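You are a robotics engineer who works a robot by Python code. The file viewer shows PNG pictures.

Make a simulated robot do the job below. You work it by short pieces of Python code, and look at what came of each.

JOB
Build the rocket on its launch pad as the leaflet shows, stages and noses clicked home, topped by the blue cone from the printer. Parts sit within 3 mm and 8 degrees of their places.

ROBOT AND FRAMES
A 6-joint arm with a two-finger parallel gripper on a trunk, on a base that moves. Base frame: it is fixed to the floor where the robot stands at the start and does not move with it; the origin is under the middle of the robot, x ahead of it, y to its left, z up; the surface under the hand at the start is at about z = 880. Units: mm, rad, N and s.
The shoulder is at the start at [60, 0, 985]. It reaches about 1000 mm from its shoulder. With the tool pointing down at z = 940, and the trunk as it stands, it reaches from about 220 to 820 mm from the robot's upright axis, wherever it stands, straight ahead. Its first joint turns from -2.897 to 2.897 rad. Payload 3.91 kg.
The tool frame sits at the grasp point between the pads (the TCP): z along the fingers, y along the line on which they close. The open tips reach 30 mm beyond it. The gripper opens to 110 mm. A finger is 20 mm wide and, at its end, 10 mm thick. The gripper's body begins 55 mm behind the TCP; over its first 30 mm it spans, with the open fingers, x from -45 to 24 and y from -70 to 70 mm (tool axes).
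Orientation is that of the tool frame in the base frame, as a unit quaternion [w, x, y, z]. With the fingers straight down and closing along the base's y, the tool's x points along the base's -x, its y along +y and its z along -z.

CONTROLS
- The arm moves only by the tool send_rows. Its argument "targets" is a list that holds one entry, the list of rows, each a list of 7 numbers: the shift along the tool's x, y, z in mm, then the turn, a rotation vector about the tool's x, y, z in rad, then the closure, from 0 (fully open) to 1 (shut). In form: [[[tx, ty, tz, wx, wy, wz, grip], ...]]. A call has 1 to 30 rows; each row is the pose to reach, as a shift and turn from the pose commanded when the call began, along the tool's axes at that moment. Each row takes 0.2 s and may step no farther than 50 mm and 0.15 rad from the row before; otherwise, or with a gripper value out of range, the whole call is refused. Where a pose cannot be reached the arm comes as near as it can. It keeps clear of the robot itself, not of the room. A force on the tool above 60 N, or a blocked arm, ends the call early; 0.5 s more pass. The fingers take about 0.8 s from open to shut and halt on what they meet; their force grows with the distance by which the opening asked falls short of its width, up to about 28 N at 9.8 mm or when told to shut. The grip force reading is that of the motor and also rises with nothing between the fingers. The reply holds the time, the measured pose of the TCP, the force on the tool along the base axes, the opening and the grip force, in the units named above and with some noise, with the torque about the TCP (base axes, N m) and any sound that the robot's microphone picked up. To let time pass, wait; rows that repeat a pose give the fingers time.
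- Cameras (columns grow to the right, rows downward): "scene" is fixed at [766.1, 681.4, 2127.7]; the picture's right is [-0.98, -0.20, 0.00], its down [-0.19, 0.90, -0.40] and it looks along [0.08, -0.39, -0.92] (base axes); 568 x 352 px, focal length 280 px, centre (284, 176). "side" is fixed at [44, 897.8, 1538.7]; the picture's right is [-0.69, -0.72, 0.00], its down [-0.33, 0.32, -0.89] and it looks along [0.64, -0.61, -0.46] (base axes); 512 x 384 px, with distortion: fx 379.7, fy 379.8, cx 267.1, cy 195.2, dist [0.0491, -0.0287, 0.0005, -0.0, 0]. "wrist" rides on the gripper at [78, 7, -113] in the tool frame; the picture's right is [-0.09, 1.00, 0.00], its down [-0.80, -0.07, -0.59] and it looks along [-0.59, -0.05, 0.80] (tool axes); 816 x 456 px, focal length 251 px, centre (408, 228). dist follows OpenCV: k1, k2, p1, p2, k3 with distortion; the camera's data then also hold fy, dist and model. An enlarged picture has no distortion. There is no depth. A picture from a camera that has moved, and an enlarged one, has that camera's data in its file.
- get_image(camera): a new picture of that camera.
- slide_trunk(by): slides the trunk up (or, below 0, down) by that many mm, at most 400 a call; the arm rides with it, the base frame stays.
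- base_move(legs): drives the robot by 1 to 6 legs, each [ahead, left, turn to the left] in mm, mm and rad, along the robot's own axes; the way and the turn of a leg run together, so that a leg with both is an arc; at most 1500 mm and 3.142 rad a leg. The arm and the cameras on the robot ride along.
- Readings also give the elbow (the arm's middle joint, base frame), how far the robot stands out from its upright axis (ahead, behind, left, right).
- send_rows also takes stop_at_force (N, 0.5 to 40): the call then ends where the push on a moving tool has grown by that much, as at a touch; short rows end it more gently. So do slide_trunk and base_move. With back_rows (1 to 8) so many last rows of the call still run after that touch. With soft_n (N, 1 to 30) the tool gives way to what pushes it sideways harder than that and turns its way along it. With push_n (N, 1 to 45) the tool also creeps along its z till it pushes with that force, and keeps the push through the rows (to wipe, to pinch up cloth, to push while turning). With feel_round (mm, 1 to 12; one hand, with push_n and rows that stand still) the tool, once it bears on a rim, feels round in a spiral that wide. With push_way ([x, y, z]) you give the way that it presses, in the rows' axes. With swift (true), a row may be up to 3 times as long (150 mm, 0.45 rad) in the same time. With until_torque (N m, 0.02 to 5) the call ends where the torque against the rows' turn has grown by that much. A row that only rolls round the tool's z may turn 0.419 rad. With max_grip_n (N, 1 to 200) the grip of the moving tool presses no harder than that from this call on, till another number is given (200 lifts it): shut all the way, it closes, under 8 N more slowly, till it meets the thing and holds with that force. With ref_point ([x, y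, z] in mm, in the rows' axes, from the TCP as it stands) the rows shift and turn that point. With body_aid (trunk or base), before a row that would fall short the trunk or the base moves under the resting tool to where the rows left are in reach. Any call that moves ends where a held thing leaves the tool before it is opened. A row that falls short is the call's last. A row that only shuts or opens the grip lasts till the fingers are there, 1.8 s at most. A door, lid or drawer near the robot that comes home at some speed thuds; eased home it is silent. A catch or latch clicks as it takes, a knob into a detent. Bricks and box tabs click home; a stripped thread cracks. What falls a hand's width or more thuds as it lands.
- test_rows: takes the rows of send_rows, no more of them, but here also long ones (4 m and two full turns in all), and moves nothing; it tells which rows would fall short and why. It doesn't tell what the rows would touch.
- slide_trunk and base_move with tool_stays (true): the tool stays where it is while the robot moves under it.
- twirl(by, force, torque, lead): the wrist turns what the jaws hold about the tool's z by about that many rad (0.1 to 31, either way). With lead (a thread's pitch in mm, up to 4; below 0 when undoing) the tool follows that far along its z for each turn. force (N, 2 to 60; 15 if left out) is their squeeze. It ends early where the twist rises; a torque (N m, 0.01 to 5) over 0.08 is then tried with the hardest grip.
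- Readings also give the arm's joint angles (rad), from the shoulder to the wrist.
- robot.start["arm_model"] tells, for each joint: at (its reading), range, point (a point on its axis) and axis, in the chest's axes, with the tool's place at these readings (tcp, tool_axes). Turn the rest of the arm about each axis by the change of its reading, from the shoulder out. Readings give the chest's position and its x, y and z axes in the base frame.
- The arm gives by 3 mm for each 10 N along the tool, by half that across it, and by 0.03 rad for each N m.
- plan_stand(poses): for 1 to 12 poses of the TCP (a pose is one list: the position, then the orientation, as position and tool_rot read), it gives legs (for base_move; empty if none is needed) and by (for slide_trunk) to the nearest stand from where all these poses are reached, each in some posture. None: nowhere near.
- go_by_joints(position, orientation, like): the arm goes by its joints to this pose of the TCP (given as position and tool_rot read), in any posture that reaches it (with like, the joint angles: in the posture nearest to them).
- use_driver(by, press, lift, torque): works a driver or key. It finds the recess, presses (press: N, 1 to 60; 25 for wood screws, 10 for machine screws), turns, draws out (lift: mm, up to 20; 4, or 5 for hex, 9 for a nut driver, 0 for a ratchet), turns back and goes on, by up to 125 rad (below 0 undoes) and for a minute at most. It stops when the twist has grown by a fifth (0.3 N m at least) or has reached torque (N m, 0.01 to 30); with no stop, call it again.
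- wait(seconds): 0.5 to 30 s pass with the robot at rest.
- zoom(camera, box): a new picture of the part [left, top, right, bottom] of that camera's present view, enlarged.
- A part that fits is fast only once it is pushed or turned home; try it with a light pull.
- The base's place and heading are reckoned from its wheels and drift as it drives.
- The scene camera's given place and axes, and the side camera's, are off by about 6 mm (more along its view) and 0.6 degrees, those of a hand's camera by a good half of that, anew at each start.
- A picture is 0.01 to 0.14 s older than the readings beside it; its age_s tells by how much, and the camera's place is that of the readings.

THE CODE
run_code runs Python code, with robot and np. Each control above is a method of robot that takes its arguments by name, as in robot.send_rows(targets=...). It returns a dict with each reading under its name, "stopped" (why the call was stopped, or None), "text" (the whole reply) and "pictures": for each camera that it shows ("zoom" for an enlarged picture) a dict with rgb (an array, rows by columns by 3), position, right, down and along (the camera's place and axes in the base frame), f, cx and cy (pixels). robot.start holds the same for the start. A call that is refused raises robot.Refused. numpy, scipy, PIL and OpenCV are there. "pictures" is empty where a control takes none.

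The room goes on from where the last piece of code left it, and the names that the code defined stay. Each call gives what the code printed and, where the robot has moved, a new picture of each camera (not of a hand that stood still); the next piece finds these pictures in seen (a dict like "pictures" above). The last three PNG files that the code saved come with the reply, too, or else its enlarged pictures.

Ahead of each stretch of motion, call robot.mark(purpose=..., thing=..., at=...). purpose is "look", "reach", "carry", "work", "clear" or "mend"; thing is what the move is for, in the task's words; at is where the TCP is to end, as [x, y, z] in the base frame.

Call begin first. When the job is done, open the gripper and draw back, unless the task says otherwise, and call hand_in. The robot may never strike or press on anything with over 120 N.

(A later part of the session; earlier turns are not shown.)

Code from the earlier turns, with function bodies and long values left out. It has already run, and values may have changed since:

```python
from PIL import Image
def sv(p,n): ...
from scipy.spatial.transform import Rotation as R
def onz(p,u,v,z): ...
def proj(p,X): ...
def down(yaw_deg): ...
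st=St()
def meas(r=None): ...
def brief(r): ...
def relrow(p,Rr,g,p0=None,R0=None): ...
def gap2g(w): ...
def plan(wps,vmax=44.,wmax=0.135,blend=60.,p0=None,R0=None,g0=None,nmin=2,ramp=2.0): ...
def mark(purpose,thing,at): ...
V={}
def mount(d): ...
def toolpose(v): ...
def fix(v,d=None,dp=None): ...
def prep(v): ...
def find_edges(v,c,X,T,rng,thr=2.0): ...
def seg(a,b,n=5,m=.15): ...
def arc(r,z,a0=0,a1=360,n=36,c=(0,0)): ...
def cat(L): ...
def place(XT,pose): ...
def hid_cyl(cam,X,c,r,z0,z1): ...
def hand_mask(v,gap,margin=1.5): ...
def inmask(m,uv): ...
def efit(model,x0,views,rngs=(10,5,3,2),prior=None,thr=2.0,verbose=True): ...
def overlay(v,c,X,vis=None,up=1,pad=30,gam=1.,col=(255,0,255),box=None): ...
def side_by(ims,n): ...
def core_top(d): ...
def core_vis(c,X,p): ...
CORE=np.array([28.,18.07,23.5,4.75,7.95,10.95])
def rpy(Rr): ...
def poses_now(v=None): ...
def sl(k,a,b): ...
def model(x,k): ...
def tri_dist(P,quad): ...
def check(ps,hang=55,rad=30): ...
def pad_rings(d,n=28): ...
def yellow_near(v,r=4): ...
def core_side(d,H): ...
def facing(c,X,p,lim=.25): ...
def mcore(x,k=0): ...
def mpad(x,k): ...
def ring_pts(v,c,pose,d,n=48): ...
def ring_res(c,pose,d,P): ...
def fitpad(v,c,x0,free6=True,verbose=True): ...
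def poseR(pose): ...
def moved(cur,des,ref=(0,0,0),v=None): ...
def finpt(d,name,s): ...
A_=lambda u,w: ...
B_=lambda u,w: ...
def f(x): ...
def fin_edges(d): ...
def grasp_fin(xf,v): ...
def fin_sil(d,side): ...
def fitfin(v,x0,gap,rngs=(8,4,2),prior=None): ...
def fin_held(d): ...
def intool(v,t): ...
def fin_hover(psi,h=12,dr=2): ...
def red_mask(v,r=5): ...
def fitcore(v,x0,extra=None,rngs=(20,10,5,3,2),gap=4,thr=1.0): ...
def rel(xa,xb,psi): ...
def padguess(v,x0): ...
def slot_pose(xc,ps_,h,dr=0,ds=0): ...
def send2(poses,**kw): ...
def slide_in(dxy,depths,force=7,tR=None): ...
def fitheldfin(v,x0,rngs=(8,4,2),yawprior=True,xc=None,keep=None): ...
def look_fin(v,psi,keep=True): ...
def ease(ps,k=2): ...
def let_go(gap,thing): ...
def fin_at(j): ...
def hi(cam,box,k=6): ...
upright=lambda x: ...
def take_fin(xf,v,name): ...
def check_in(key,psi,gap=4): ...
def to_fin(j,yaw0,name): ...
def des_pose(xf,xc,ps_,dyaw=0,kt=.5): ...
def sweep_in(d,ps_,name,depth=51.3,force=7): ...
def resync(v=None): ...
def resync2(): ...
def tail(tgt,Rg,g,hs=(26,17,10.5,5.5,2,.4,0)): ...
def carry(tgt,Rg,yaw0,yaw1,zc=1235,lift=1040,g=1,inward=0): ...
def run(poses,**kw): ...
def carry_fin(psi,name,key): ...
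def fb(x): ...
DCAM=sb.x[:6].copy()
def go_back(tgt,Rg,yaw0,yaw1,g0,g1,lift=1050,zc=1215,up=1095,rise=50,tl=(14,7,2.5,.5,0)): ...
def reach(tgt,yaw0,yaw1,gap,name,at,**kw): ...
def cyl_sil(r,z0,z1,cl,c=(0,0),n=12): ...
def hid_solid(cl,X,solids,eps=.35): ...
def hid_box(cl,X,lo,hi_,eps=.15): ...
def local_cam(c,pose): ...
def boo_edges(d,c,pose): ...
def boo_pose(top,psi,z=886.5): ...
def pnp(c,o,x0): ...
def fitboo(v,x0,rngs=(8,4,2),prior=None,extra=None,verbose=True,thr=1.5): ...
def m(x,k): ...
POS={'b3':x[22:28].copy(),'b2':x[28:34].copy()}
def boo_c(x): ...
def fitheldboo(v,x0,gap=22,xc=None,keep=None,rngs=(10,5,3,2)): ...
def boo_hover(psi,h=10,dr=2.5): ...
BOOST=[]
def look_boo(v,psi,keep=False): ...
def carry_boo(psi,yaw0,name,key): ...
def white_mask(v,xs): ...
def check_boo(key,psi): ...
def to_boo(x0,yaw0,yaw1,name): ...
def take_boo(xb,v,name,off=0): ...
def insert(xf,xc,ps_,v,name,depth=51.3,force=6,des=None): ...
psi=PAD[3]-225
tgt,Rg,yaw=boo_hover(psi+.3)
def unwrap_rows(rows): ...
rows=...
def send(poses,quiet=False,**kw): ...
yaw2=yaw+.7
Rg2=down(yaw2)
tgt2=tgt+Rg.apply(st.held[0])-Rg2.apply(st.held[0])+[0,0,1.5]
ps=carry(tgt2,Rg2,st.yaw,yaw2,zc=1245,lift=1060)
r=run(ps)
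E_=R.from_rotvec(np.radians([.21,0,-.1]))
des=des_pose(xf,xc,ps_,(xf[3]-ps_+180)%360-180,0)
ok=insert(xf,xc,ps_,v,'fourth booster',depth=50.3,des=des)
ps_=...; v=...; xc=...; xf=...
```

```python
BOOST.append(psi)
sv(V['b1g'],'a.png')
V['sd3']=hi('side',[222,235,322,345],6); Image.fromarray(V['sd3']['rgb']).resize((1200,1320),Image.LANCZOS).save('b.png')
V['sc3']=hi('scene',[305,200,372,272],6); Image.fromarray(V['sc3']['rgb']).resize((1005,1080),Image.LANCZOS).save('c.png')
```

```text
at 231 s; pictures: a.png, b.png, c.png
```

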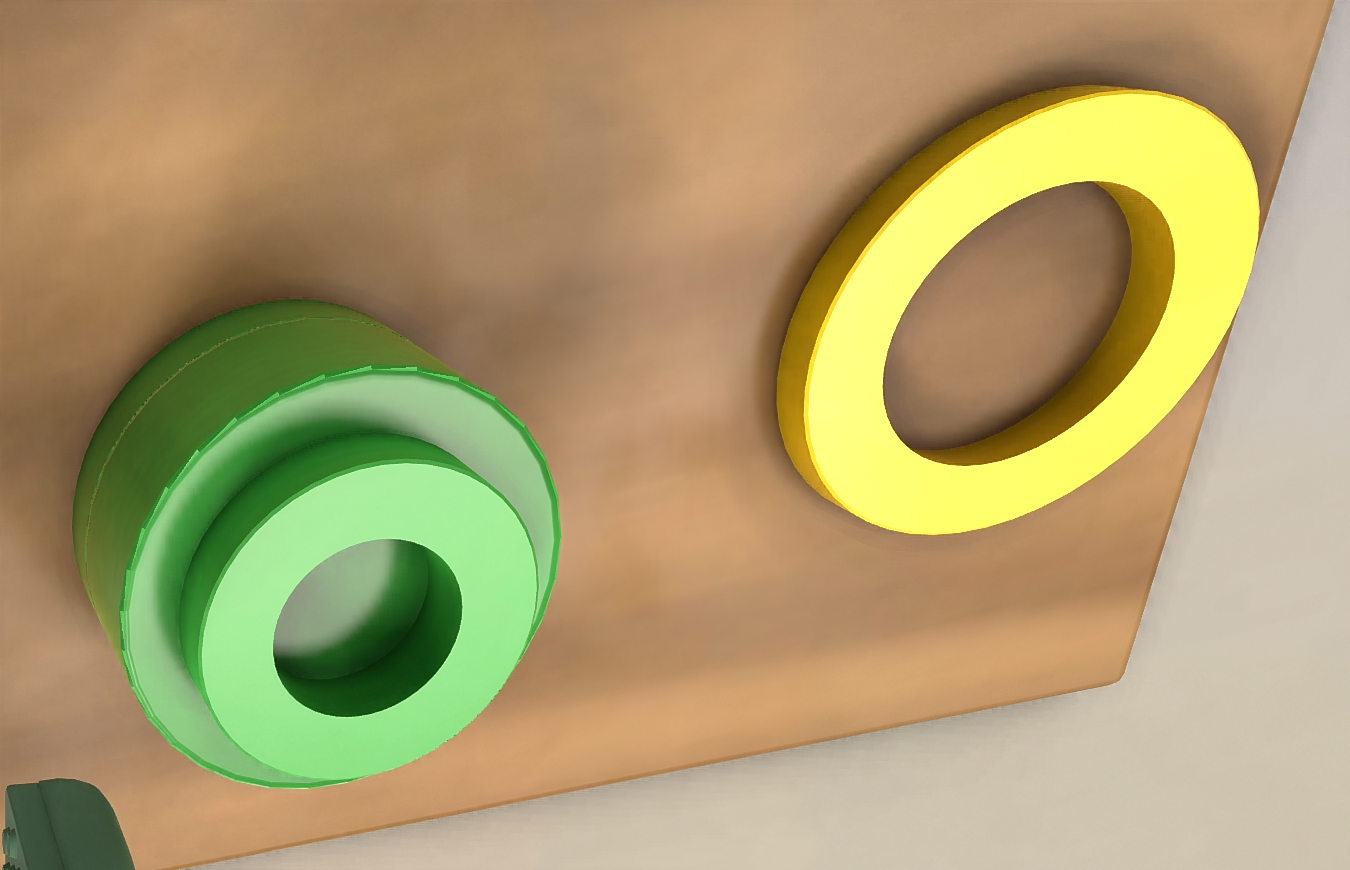

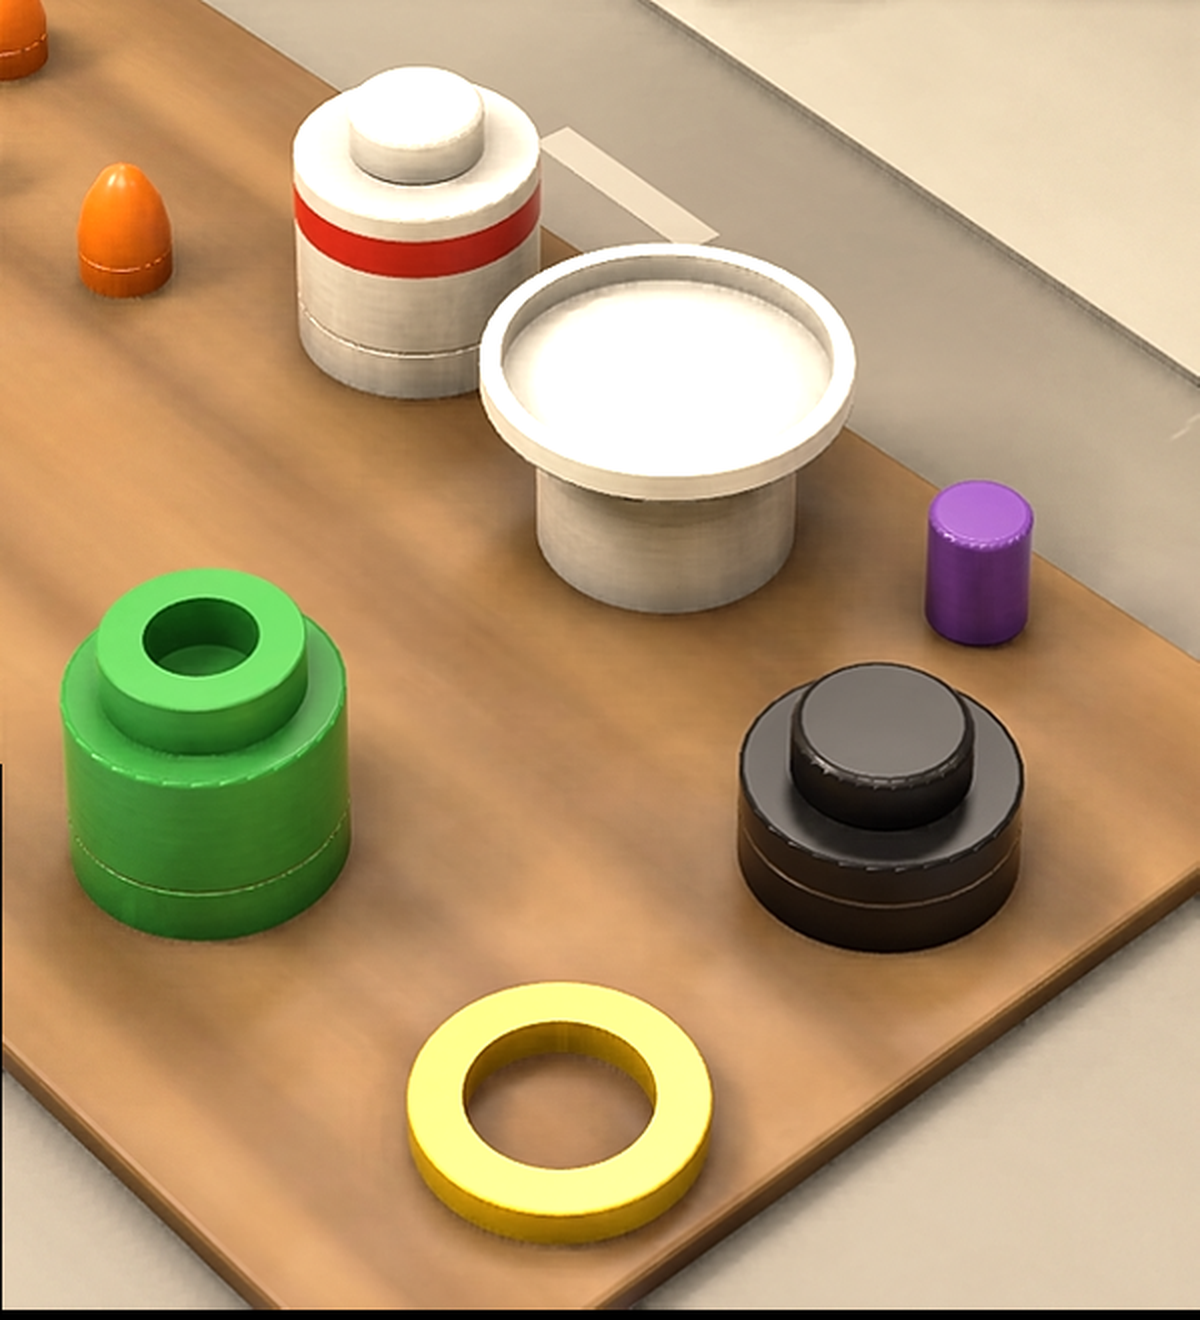

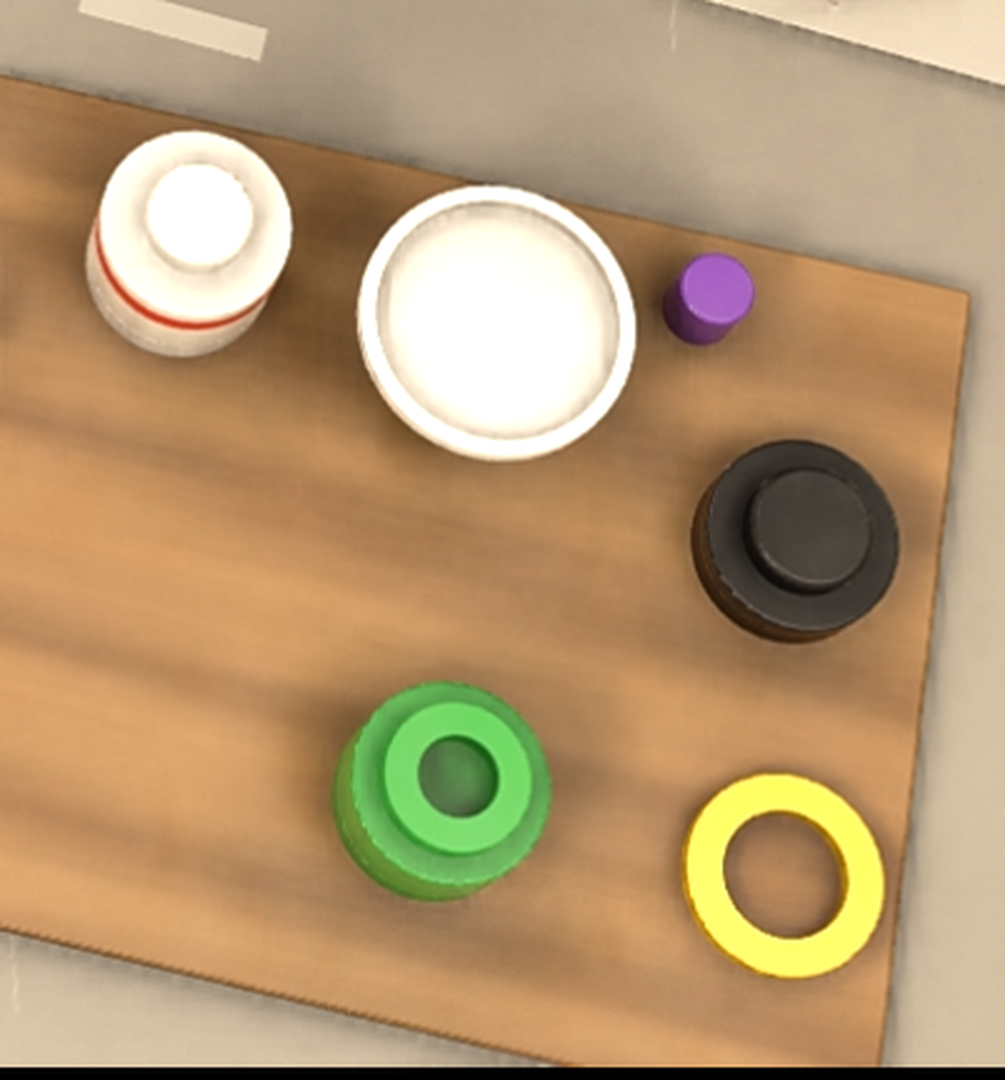

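```python
def rev_edges(spec,c,pose,n=60):
    cl=local_cam(c,pose); L=[];M=[]
    for r,z0,z1 in spec.get('sil',[]): L.append(cyl_sil(r,z0,z1,cl,n=14)); M.append(np.ones(28,bool))
    for r,z,mode in spec['circ']:
        X,T=arc(r,z,n=n); dot=((cl[:2]-X[:,:2])*X[:,:2]).sum(1)/r/np.linalg.norm(cl[:2]-X[:,:2],axis=1)
        m={'all':np.ones(n,bool),'far':dot<0,'near':dot>0.1}[mode] if isinstance(mode,str) else None
        if m is None:   # floor of a hole whose mouth is at z=mode
            t=(mode-z)/(cl[2]-z); P=X+t*(cl-X); m=np.hypot(P[:,0],P[:,1])<r-.4
        else: m=m&~hid_solid(cl,X,[(0,0,*s) for s in spec['solid']],.25)
        L.append((X,T)); M.append(m)
    X,T=cat(L); vis=np.concatenate(M)
    ns=28*len(spec.get('sil',[]))
    if ns: vis[:ns]&=~hid_solid(cl,X[:ns],[(0,0,*s) for s in spec['solid']],.25)
    X,T=place((X,T),pose); return X,T,vis
def finger_vis(v,gap):
    p,Rt=toolpose(v); cp=mount(DCAM)[0]
    def f(c,X):
        Xl=Rt.inv().apply(X-p); h=hid_box(cp,Xl,[-45,-70,-90],[24,70,-54],0)
        for s in(-1,1):
            for y1,z1 in [(11.5,30.8),(20,4)]:
                a,b=sorted([s*(gap/2-1),s*(gap/2+y1)]); h|=hid_box(cp,Xl,[-10.8,a,-55],[10.8,b,z1],0)
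        return ~h
    return f
ring_spec=lambda d:dict(circ=[(d[0],d[2],'far'),(d[1],d[2],'all'),(d[0],0,'near'),(d[1],0,d[2])],solid=[(d[0],0,d[2])])
green_spec=lambda d:dict(sil=[(d[0],2,d[1]-2)],circ=[(d[0],d[1],'far'),(d[0],0,'near'),(d[2],d[3],'all'),(d[4],d[3],'all')],solid=[(d[0],0,d[1]),(d[2],d[1],d[3])])
v=V['b1g']; c=fix(v)
r0=onz(c,1028,322,894.8); g0=onz(c,368,628,941); print(r0,g0)
def m(x,k): return (c,*rev_edges(ring_spec(x[2:]),c,[x[0],x[1],886.8,0]))
xr=efit(m,[r0[0],r0[1],29,18.4,8],[v],rngs=(20,10,5,3,2)); X1=m(xr,0)
def m2(x,k): return (c,*rev_edges(green_spec(x[2:]),c,[x[0],x[1],886.8,0]))
xg=efit(m2,[g0[0],g0[1],28,42,20,54,11],[v],rngs=(24,12,6,3,2)); X2=m2(xg,0)
side_by([overlay(v,c,np.vstack([X1[1][X1[3]],X2[1][X2[3]]]))],'a.png')
```

```text
[485.8 468.9 894.8] [587.8 467.7 941. ]
x [485.87, 470.11, 27.72, 17.91, 7.91] 
 sd [0.03, 0.02, 0.03, 0.02, 0.06] n [142] rms 0.37
x [587.13, 469.41, 27.96, 38.76, 20.1, 51.59, 11.36] 
 sd [0.04, 0.06, 0.04, 0.2, 0.02, 0.13, 0.02] n [191] rms 0.3
at 231 s; pictures: a.png
```

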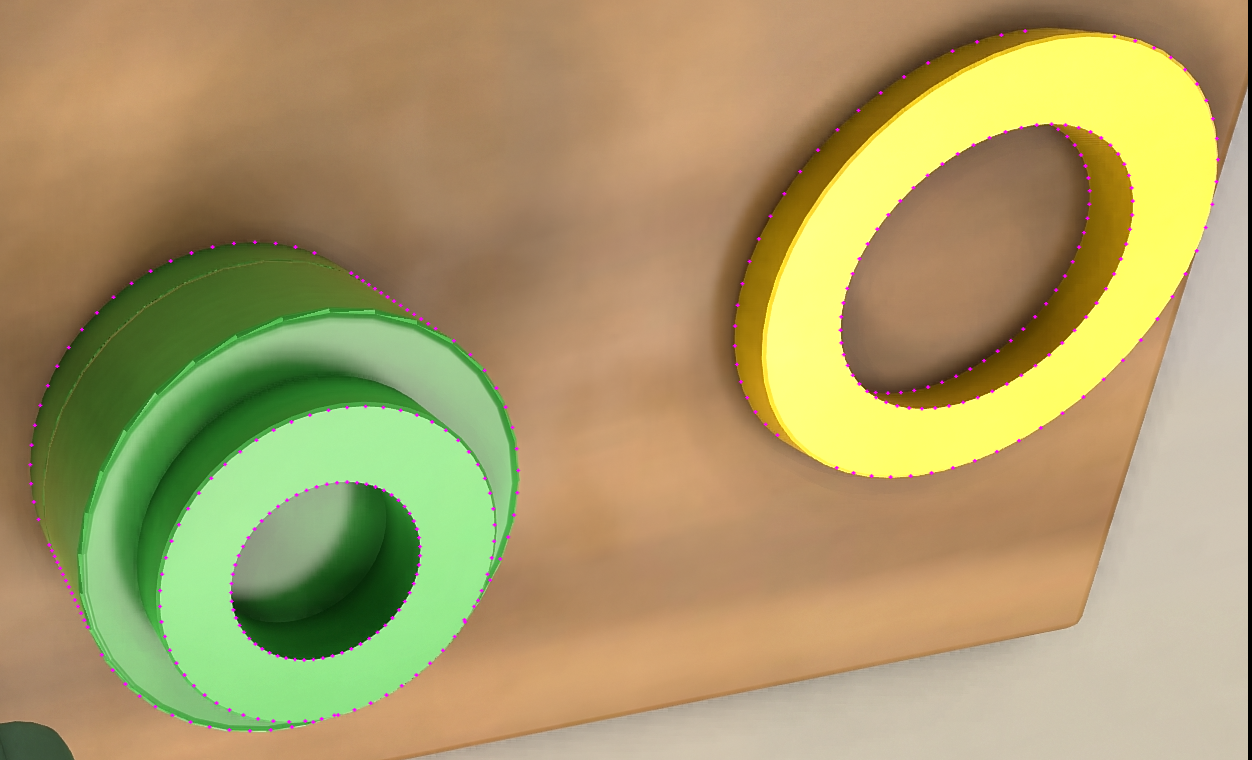

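```python
RING=np.array([27.8,17.95,7.9]); GREEN=xg[2:].copy(); POS['green']=np.array([586.,468.8]); 
def fitrev(v,spec,x0,gap=None,rngs=(16,8,4,2),prior=None,extra=None,thr=1.5,verbose=True):
    """x: x,y,z[,rx,ry]"""
    c=fix(v); fv=finger_vis(v,gap) if gap is not None else None
    P=lambda x:[x[0],x[1],x[2],0,*x[3:5]] if len(x)>3 else [*x,0]
    def m(x,k):
        X,T,vis=rev_edges(spec,c,P(x))
        if fv: vis&=fv(c,X)
        if extra: vis&=extra(c,X)
        return c,X,T,vis
    x=efit(m,x0,[v],rngs=rngs,prior=prior,thr=thr,verbose=verbose); o=m(x,0); fitrev.X=o[1][o[3]]; return x
let_go(27,'fourth booster'); resync2()
reach([485,469.5,960],st.yaw,-120,72,'yellow ring',[485,469.5,918],rise=62); st.yaw=-120
v=V['r1']=hi('wrist',[350,85,482,205],6); xr=fitrev(v,ring_spec(RING),[485,469.5,886.8],72,rngs=(24,12,6,3,2)); side_by([overlay(v,fix(v),fitrev.X,pad=80,up=1.3)],'a.png')
```

```text
t 231.7 p [ 475.1 -135.7  960.3] rpy [-0.32, -0.48, 140.85] F [1.0, -0.4, -0.4] T [0.0, -0.02, 0.01] gap 27.1 gf 0.1 | stop: None ['mean force: [0.48, -0.4, 0.16]', "joints allow a turn about the tool's z of: [0.0, -5.934]"]
rows 28 ikerr 0.0 hand-leaflet 40 arm-leaflet 143 maxdq 0.12 q4min 0.95 q6max 1.52 q7 2.44..3.00
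t 238.4 p [486.4 468.6 959.5] rpy [0.2, -0.11, -120.1] F [-0.6, 0.2, 0.3] T [0.0, 0.0, 0.05] gap 72.2 gf 0.0 | stop: None ["joints allow a turn about the tool's z of: [0.524, -5.411]"]
cmd [485.0, 469.5, 960.0] [0.0, 0.0, -120.0] | cam [485.34, 469.34, 958.62] [0.07, -0.02, -120.03] | tcp [486.4 468.6 959.5] [0.2, -0.11, -120.1] | fk [485.3 469.4 959.3] [0.16, -0.01, -120.11]
x [483.88, 469.87, 885.73] 
 sd [0.03, 0.04, 0.1] n [135] rms 0.31
at 238 s; pictures: scene, wrist, side, a.png
```

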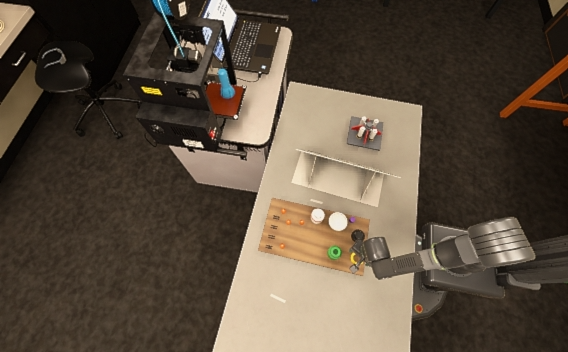

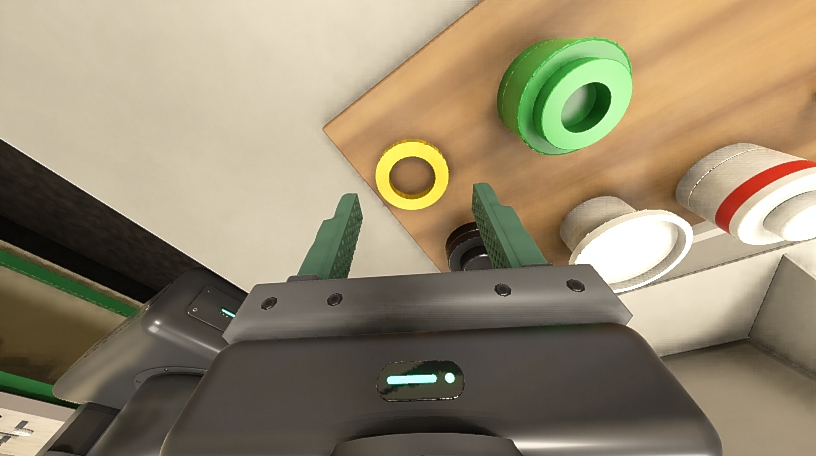

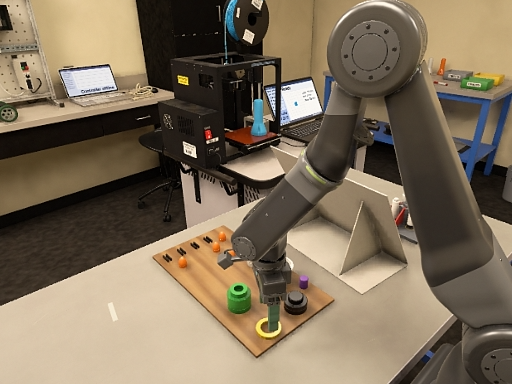

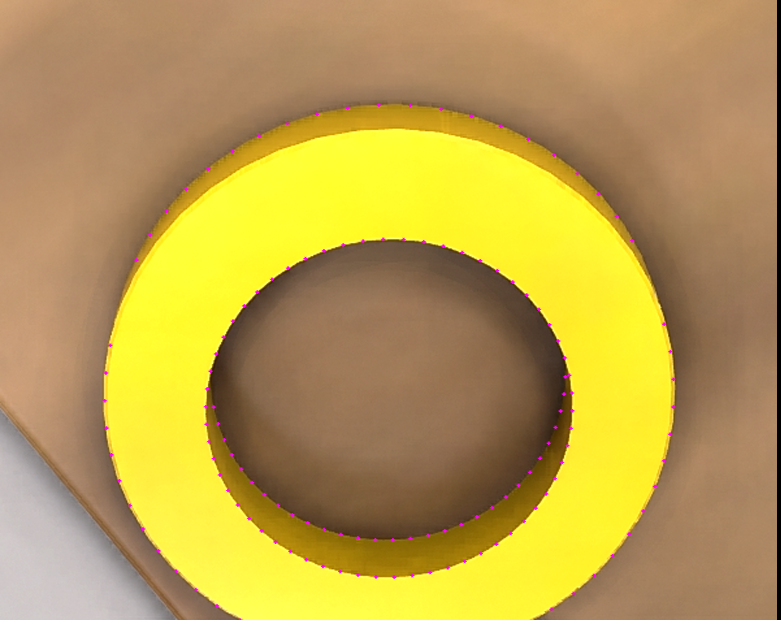

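```python
V['r1s']=hi('wrist',[550,130,816,300],6); V['r1g']=hi('wrist',[490,30,640,165],6)
def descend(tgt,Rg,gap,name,v,force=5,fast=10):
    resync(v); h=st.p[2]-tgt[2]
    ps=plan([(tgt+[0,0,max(h-12,h*.6)],Rg,gap2g(gap)),(tgt,Rg,gap2g(gap))],vmax=fast,ramp=1.5,blend=12)
    mark('reach',name,tgt); return send2(ps,stop_at_force=force)
def held_from(v,x):
    p,Rt=toolpose(v); P=[x[0],x[1],x[2],0,*x[3:5]] if len(x)>3 else [*x,0]
    ax=Rt.inv().apply(poseR(P).apply([0,0,1])); st.hc=(Rt.inv().apply(np.array(x[:3])-p),ax)
    print('in tool',np.round(st.hc[0],2).tolist(),'lean',np.round(np.degrees(ax[:2]),2).tolist())
def held_to(v,hc=None):
    hc=hc or st.hc; p,Rt=toolpose(v); ax=Rt.apply(hc[1]); return np.r_[p+Rt.apply(hc[0]),np.degrees(-ax[1]),np.degrees(ax[0])]
r=descend(np.array(xr)+[0,0,31.5],down(-120),70,'yellow ring',v)
v=V['r2']=hi('wrist',[350,130,482,240],6); x=fitrev(v,ring_spec(RING),held_to(v,(np.array([0,0,31.5]),np.array([0,0,-1.])))[:3],70,rngs=(20,10,5,3,2)); held_from(v,x)
side_by([overlay(v,fix(v),fitrev.X,pad=80,up=1.3)],'a.png'); sv(V['r1s'],'b.png')
```

```text
t 240.5 p [483.8 470.4 917.4] rpy [-0.02, -0.26, -120.1] F [-0.4, 0.5, 0.0] T [-0.01, -0.01, 0.0] gap 70.1 gf 0.2 | stop: None ["joints allow a turn about the tool's z of: [0.524, -5.411]"]
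x [483.44, 469.41, 887.54] 
 sd [0.03, 0.04, 0.07] n [134] rms 0.36
in tool [-1.34, 0.81, 31.36] lean [-0.22, 0.02]
at 240 s; pictures: scene, wrist, side, a.png, b.png
```

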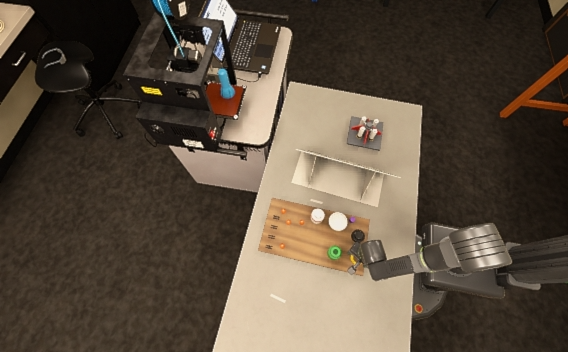

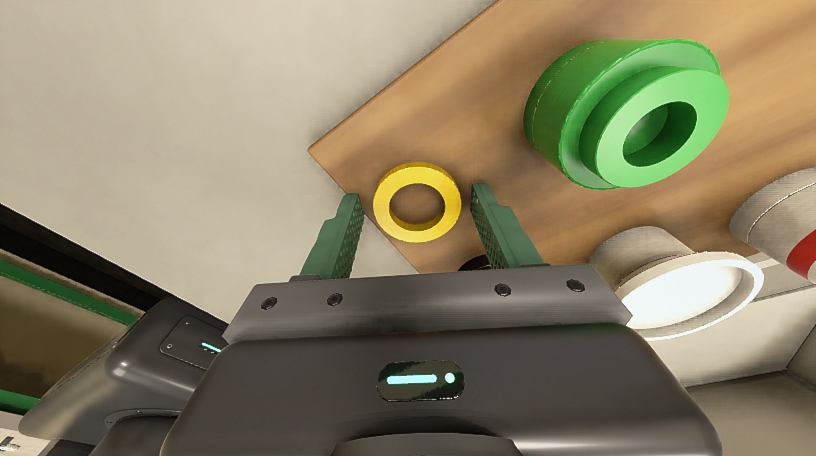

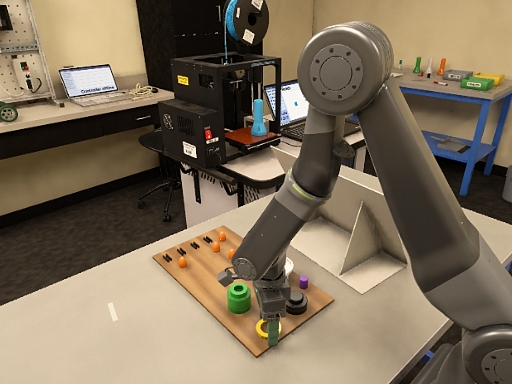

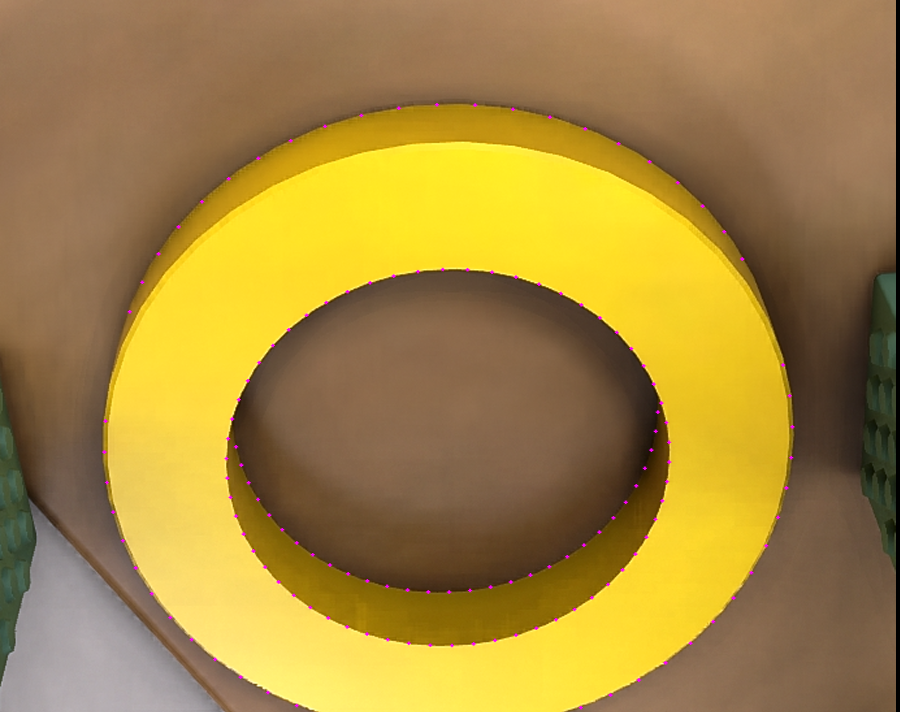

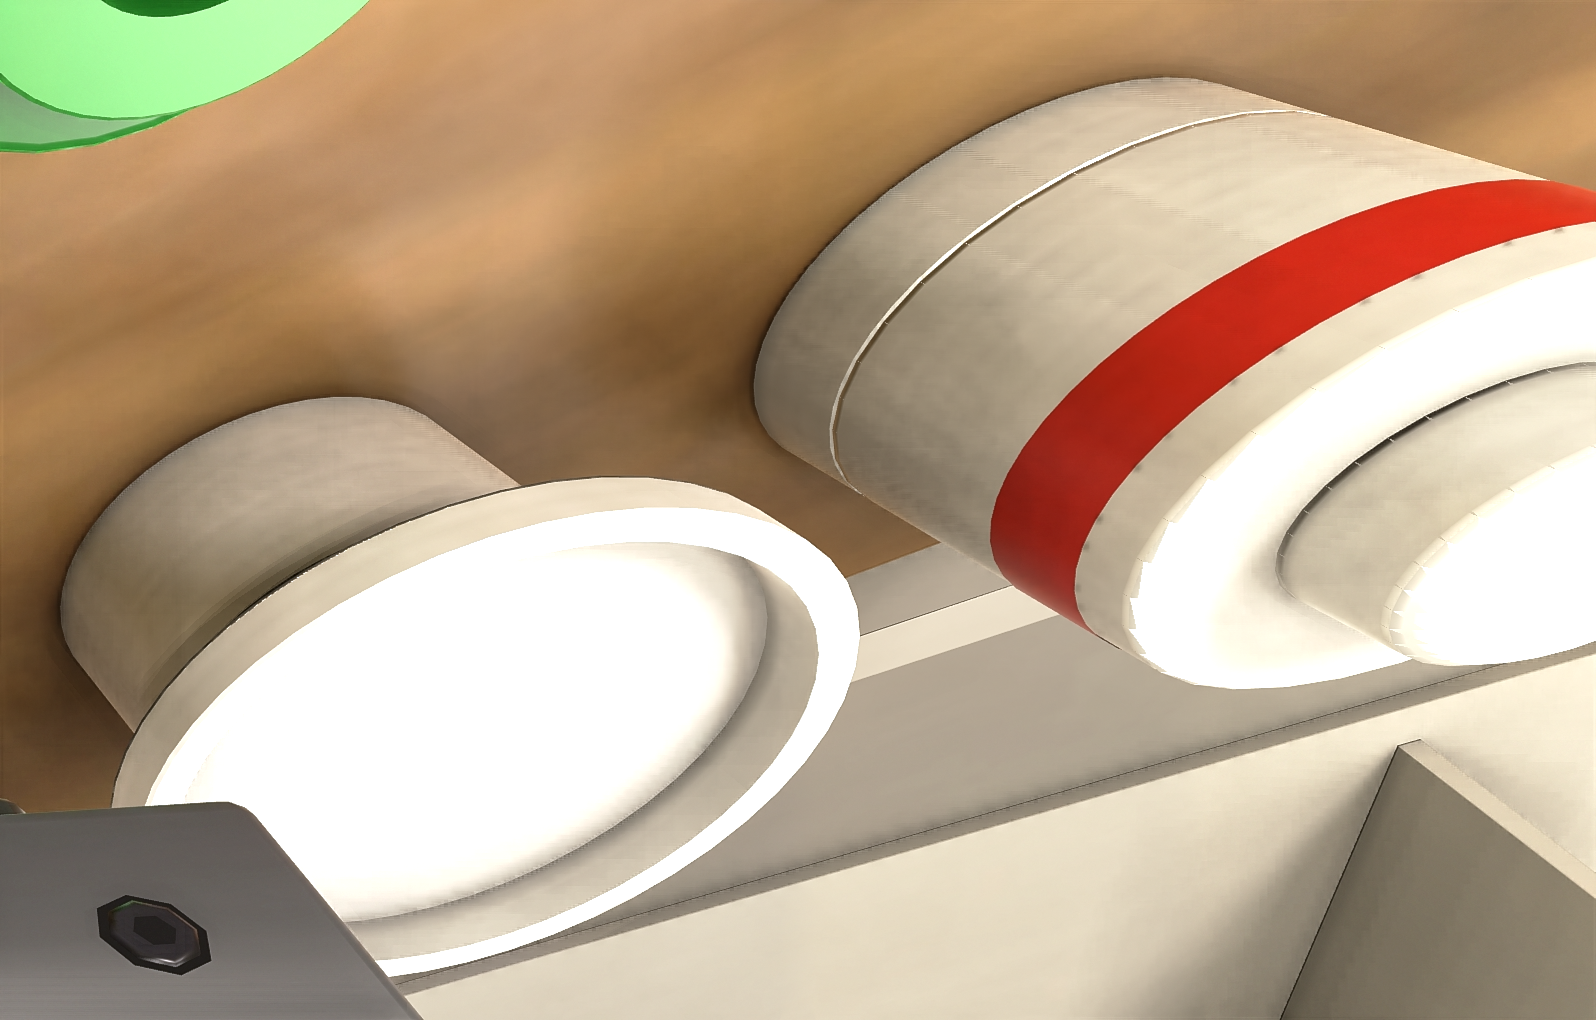

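```python
r=send([(st.p,st.R,1.0)])
v=V['r3']=hi('wrist',[350,135,482,255],6); x0=held_to(v,(st.hc[0]*[1,0,1],st.hc[1])); x=fitrev(v,ring_spec(RING),x0,56,rngs=(12,6,3,2)); held_from(v,x); im0=overlay(v,fix(v),fitrev.X,pad=60)
# collar and peg of the core
vs=[V['t4'],V['t5'],V['f1h']]; cs=[fix(q) for q in vs]; ps0=[]
for q,c,g in zip(vs,cs,[[702,444,942,55],[702,444,942,55],[505,-169,948,-1.5]]):
    def m(x,k):
        X,T=place(core_top(CORE),x); return c,X,T,core_vis(c,X,x)
    ps0.append(efit(m,g,[q],rngs=(30,16,8,4,2)))
top_spec=lambda d:dict(sil=[(d[2],d[1]+1.5,d[3]-.5)],circ=[(d[0],0,'near'),(d[0],d[1],'far'),(d[2],d[4],'near'),(d[2],d[3],'far')],solid=[(d[0],0,d[1]+.5),(d[2],d[1],d[3]+.5)])
def m(x,k): return (cs[k],*rev_edges(top_spec(x),cs[k],ps0[k]))
TOP=efit(m,[17.5,7,14,18.5,8],vs,rngs=(10,6,3,2),thr=1.)
side_by([im0]+[overlay(vs[k],cs[k],m(TOP,k)[1],m(TOP,k)[3],gam=.7) for k in (0,2)],'a.png')
```

```text
t 241.7 p [483.9 470.3 917.3] rpy [-0.01, -0.26, -120.25] F [-1.1, -1.3, 2.1] T [-0.01, -0.03, 0.0] gap 55.1 gf 27.3 | stop: None ['mean force: [0.01, 0.08, 0.63]', "joints allow a turn about the tool's z of: [0.524, -5.411]"]
x [483.26, 469.21, 885.97, 0.14, -0.06] 
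 sd [0.04, 0.06, 0.11, 0.12, 0.12] n [135] rms 0.35
in tool [-1.0, 0.15, 31.18] lean [-0.46, -0.1]
x [702.16, 444.45, 941.83, 54.95] 
 sd [0.04, 0.02, 0.09, 0.03] n [197] rms 0.18
x [701.89, 444.06, 942.96, 54.95] 
 sd [0.04, 0.01, 0.05, 0.03] n [164] rms 0.29
x [504.9, -168.41, 947.53, -1.52] 
 sd [0.01, 0.01, 0.04, 0.02] n [178] rms 0.37
x [17.57, 7.46, 14.34, 16.56, 11.5] 
 sd [0.01, 0.07, 0.01, 0.05, 0.07] n [74, 52, 82] rms 0.53
at 242 s; pictures: scene, wrist, side, a.png
```

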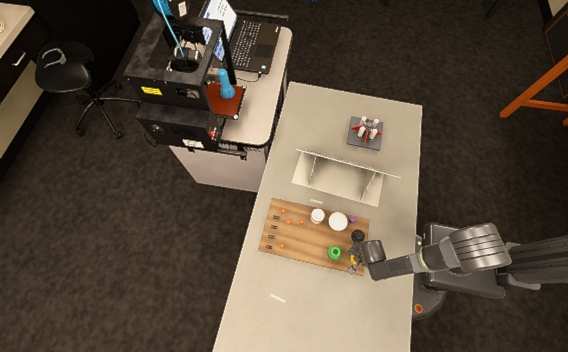

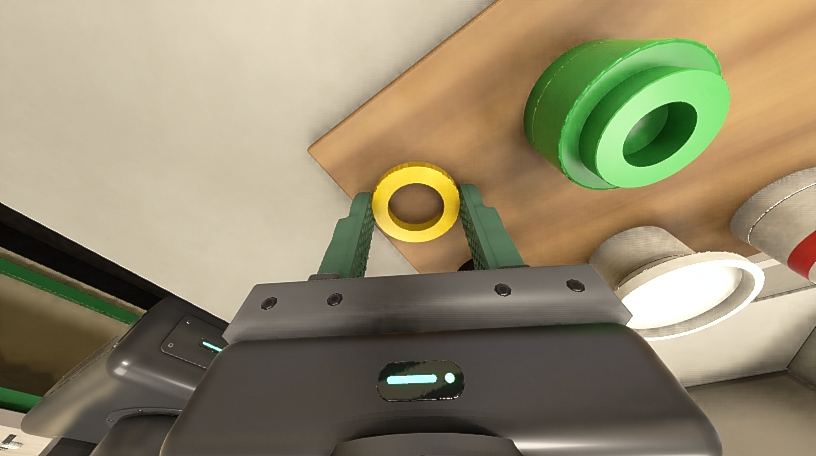

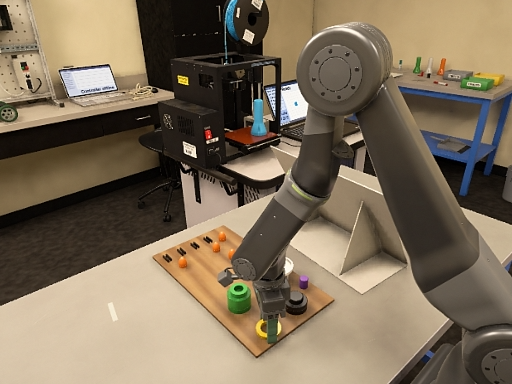

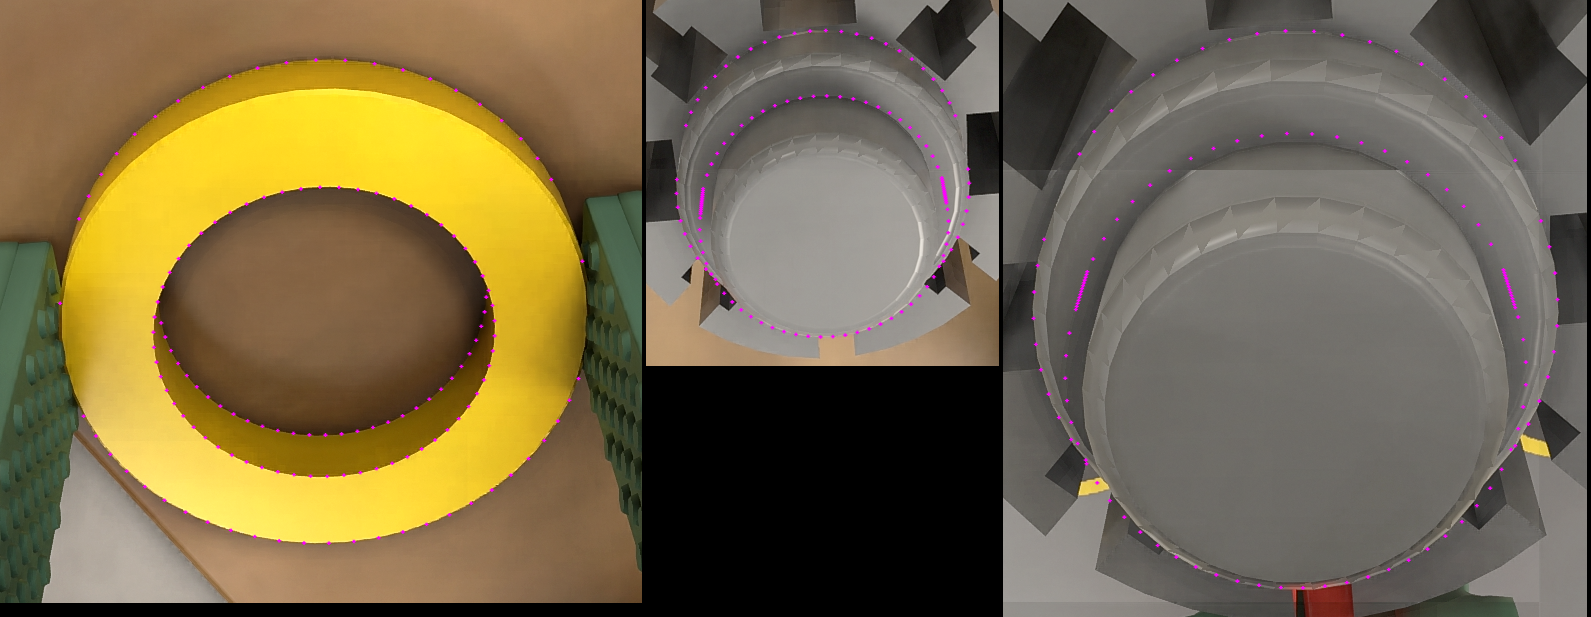

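```python
TOP=efit(m,[17.57,7,13,18.8,8],vs,rngs=(5,3,2),thr=1.)
side_by([overlay(vs[k],cs[k],m(TOP,k)[1],m(TOP,k)[3],gam=.7) for k in (0,1,2)],'b.png')
def carry_to(P,yaw,name,at,hang=35,rad=30,zc=1235,lift=1040):
    """bring the held part's bottom centre to P"""
    resync2(); Rg=down(yaw); tgt=np.array(P,float)-Rg.apply(st.hc[0]); zc=max(zc,tgt[2]+45)
    p=st.p; f=lambda s:down(st.yaw+(yaw-st.yaw)*s)
    a=np.array([p[0]+(600-p[0])*.6,min(p[1]-40,270),zc]); b=np.array([tgt[0]+(600-tgt[0])*.3,40,zc])
    top=min(max(tgt[2]+95,1120),zc)
    ps=plan([([p[0],p[1],p[2]+30],st.R,1),([p[0],p[1],lift],st.R,1),(a,f(.33),1),(b,f(.66),1),([tgt[0],tgt[1],top],f(.99),1),(tgt+[0,0,37],Rg,1)],blend=min(100,2*(top-tgt[2])),wmax=.145)+tail(tgt,Rg,1)
    o=check(ps,hang=hang,rad=rad); print(tgt)
    assert o[:,0].max()<1 and o[:,1].min()>20 and o[:,3].max()<.3
    mark('carry',name,at); r=run(ps); poses_now(); st.yaw=yaw; return r
r=carry_to([505.5,-168,980],-181.7,'yellow ring',[505.5,-168,980])
v=V['r4']=hi('wrist',[335,75,495,255],6); sv(v,'a.png')
```

```text
x [17.56, 7.48, 13.0, 18.9, 8.46] 
 sd [0.01, 0.06, 0.01, 0.03, 0.04] n [118, 102, 125] rms 0.43
rows 31 ikerr 0.0 hand-leaflet 55 arm-leaflet 137 maxdq 0.12 q4min 0.68 q6max 1.53 q7 2.26..2.47
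[ 506.5 -167.9 1011.2]
t 249.1 p [ 505.2 -169.1 1012.4] rpy [-0.23, -0.12, 178.28] F [0.0, -1.3, -0.5] T [0.02, 0.01, -0.04] gap 55.1 gf 27.8 | stop: None ["joints allow a turn about the tool's z of: [0.524, -5.236]"]
cmd [506.51, -167.88, 1011.18] [0.0, 0.0, 178.3] | cam [506.86, -169.11, 1011.86] [-0.21, -0.25, 178.41] | tcp [ 505.2 -169.1 1012.4] [-0.23, -0.12, 178.28] | fk [ 505.2 -169.1 1012.4] [-0.15, -0.11, 178.33]
at 249 s; pictures: scene, wrist, side, b.png, a.png
```

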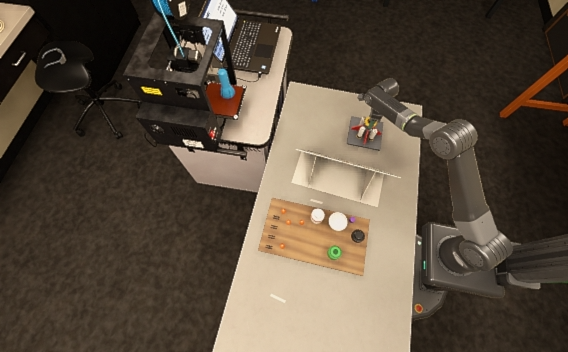

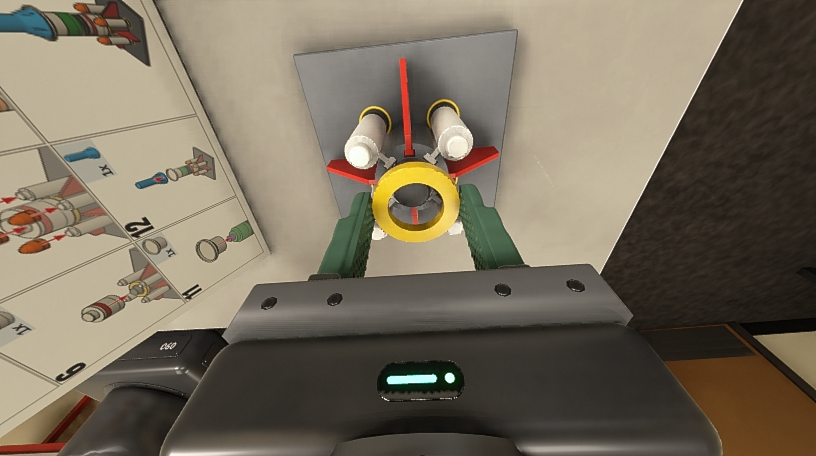

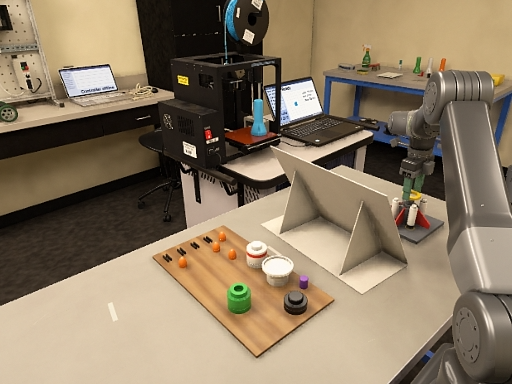

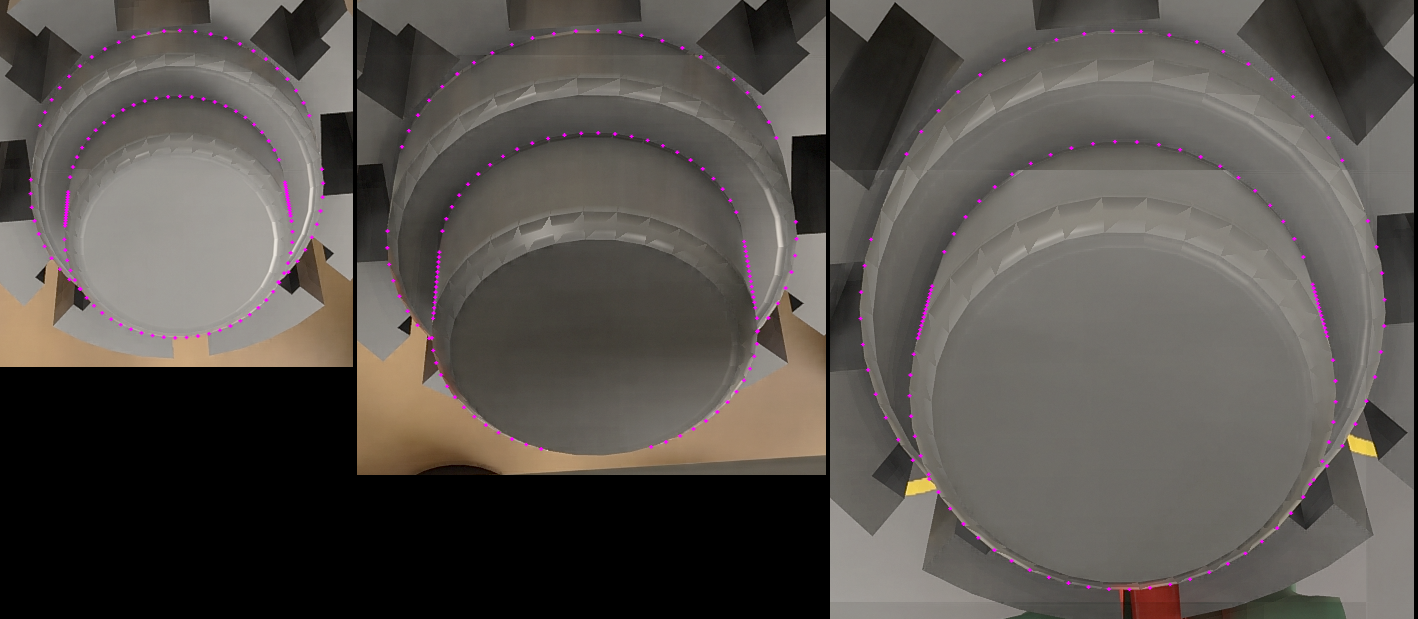

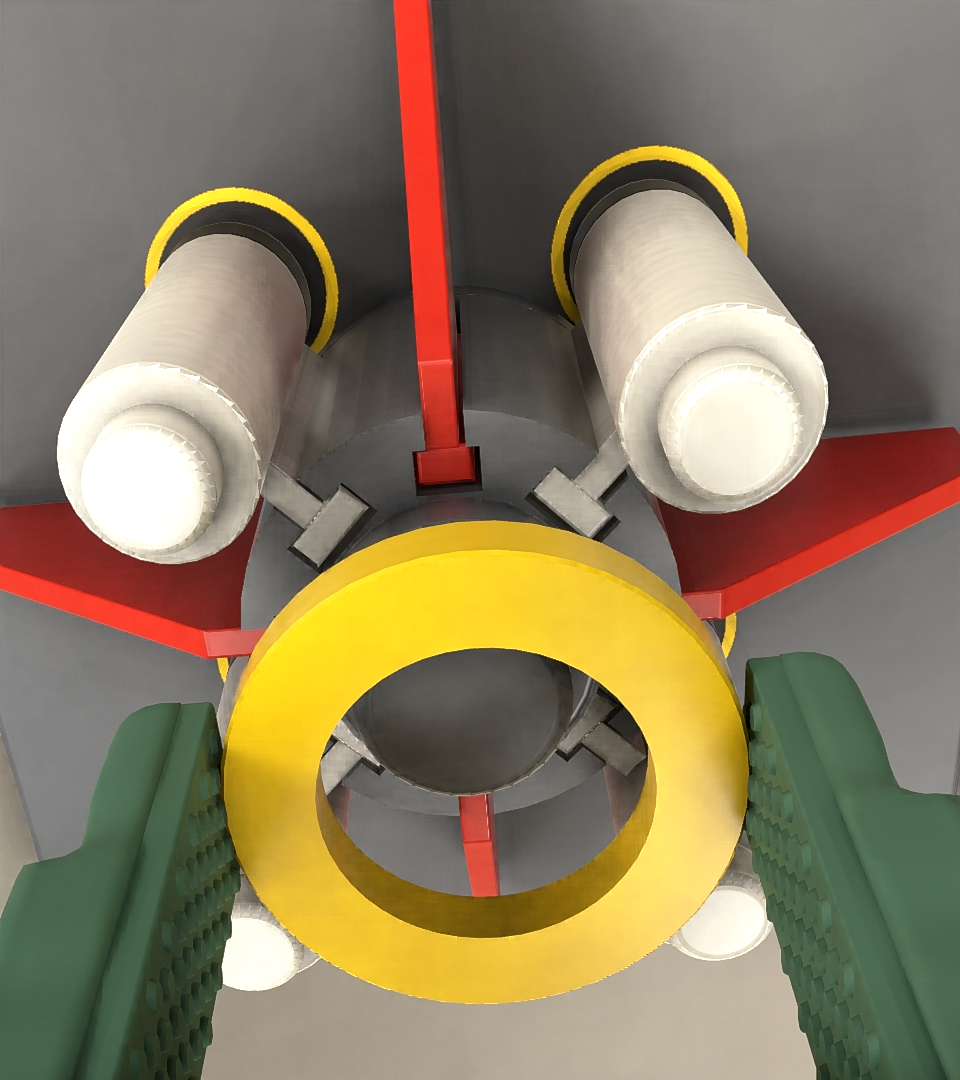

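```python
def fitcore2(v,x0,extra,gap,rngs=(12,6,3,2),peg=True):
    c=fix(v); bad=red_mask(v,3)|hand_mask(v,gap)|extra
    def m(x,k):
        X,T=place(core_top(CORE),x); vis=core_vis(c,X,x)
        if peg:
            X2,T2,v2=rev_edges(top_spec(TOP),c,x); X=np.vstack([X,X2]);T=np.vstack([T,T2]);vis=np.r_[vis,v2]
        return c,X,T,vis&~inmask(bad,proj(c,X))
    x=efit(m,x0,[v],rngs=rngs,thr=1.); o=m(x,0); fitcore2.X=o[1][o[3]]; return x
c=fix(v); x=fitrev(v,ring_spec(RING),held_to(v),56,rngs=(8,4,2)); held_from(v,x); xr=x; Xr=fitrev.X
xc0=np.array([506.3,-168.3,948.5,-1.9])
wm=white_mask(v,[slot_pose(xc0,a,-50.2) for a in BOOST])|yellow_near(v,5)
xc=fitcore2(v,xc0,wm,56)
print('ring - core',np.round(xr[:3]-xc[:3],2).tolist(),np.round(xr[3:],2).tolist())
side_by([overlay(v,c,np.vstack([Xr,fitcore2.X]),up=1.7,gam=.8)],'a.png')
```

```text
x [505.73, -169.11, 980.72, 0.11, -0.14] 
 sd [0.07, 0.02, 0.11, 0.12, 0.12] n [135] rms 0.37
in tool [-1.0, 0.14, 31.15] lean [-0.38, -0.1]
x [505.8, -166.9, 947.46, -1.86] 
 sd [0.07, 0.03, 0.16, 0.08] n [83] rms 0.48
ring - core [-0.07, -2.21, 33.26] [0.11, -0.14]
at 249 s; pictures: a.png
```

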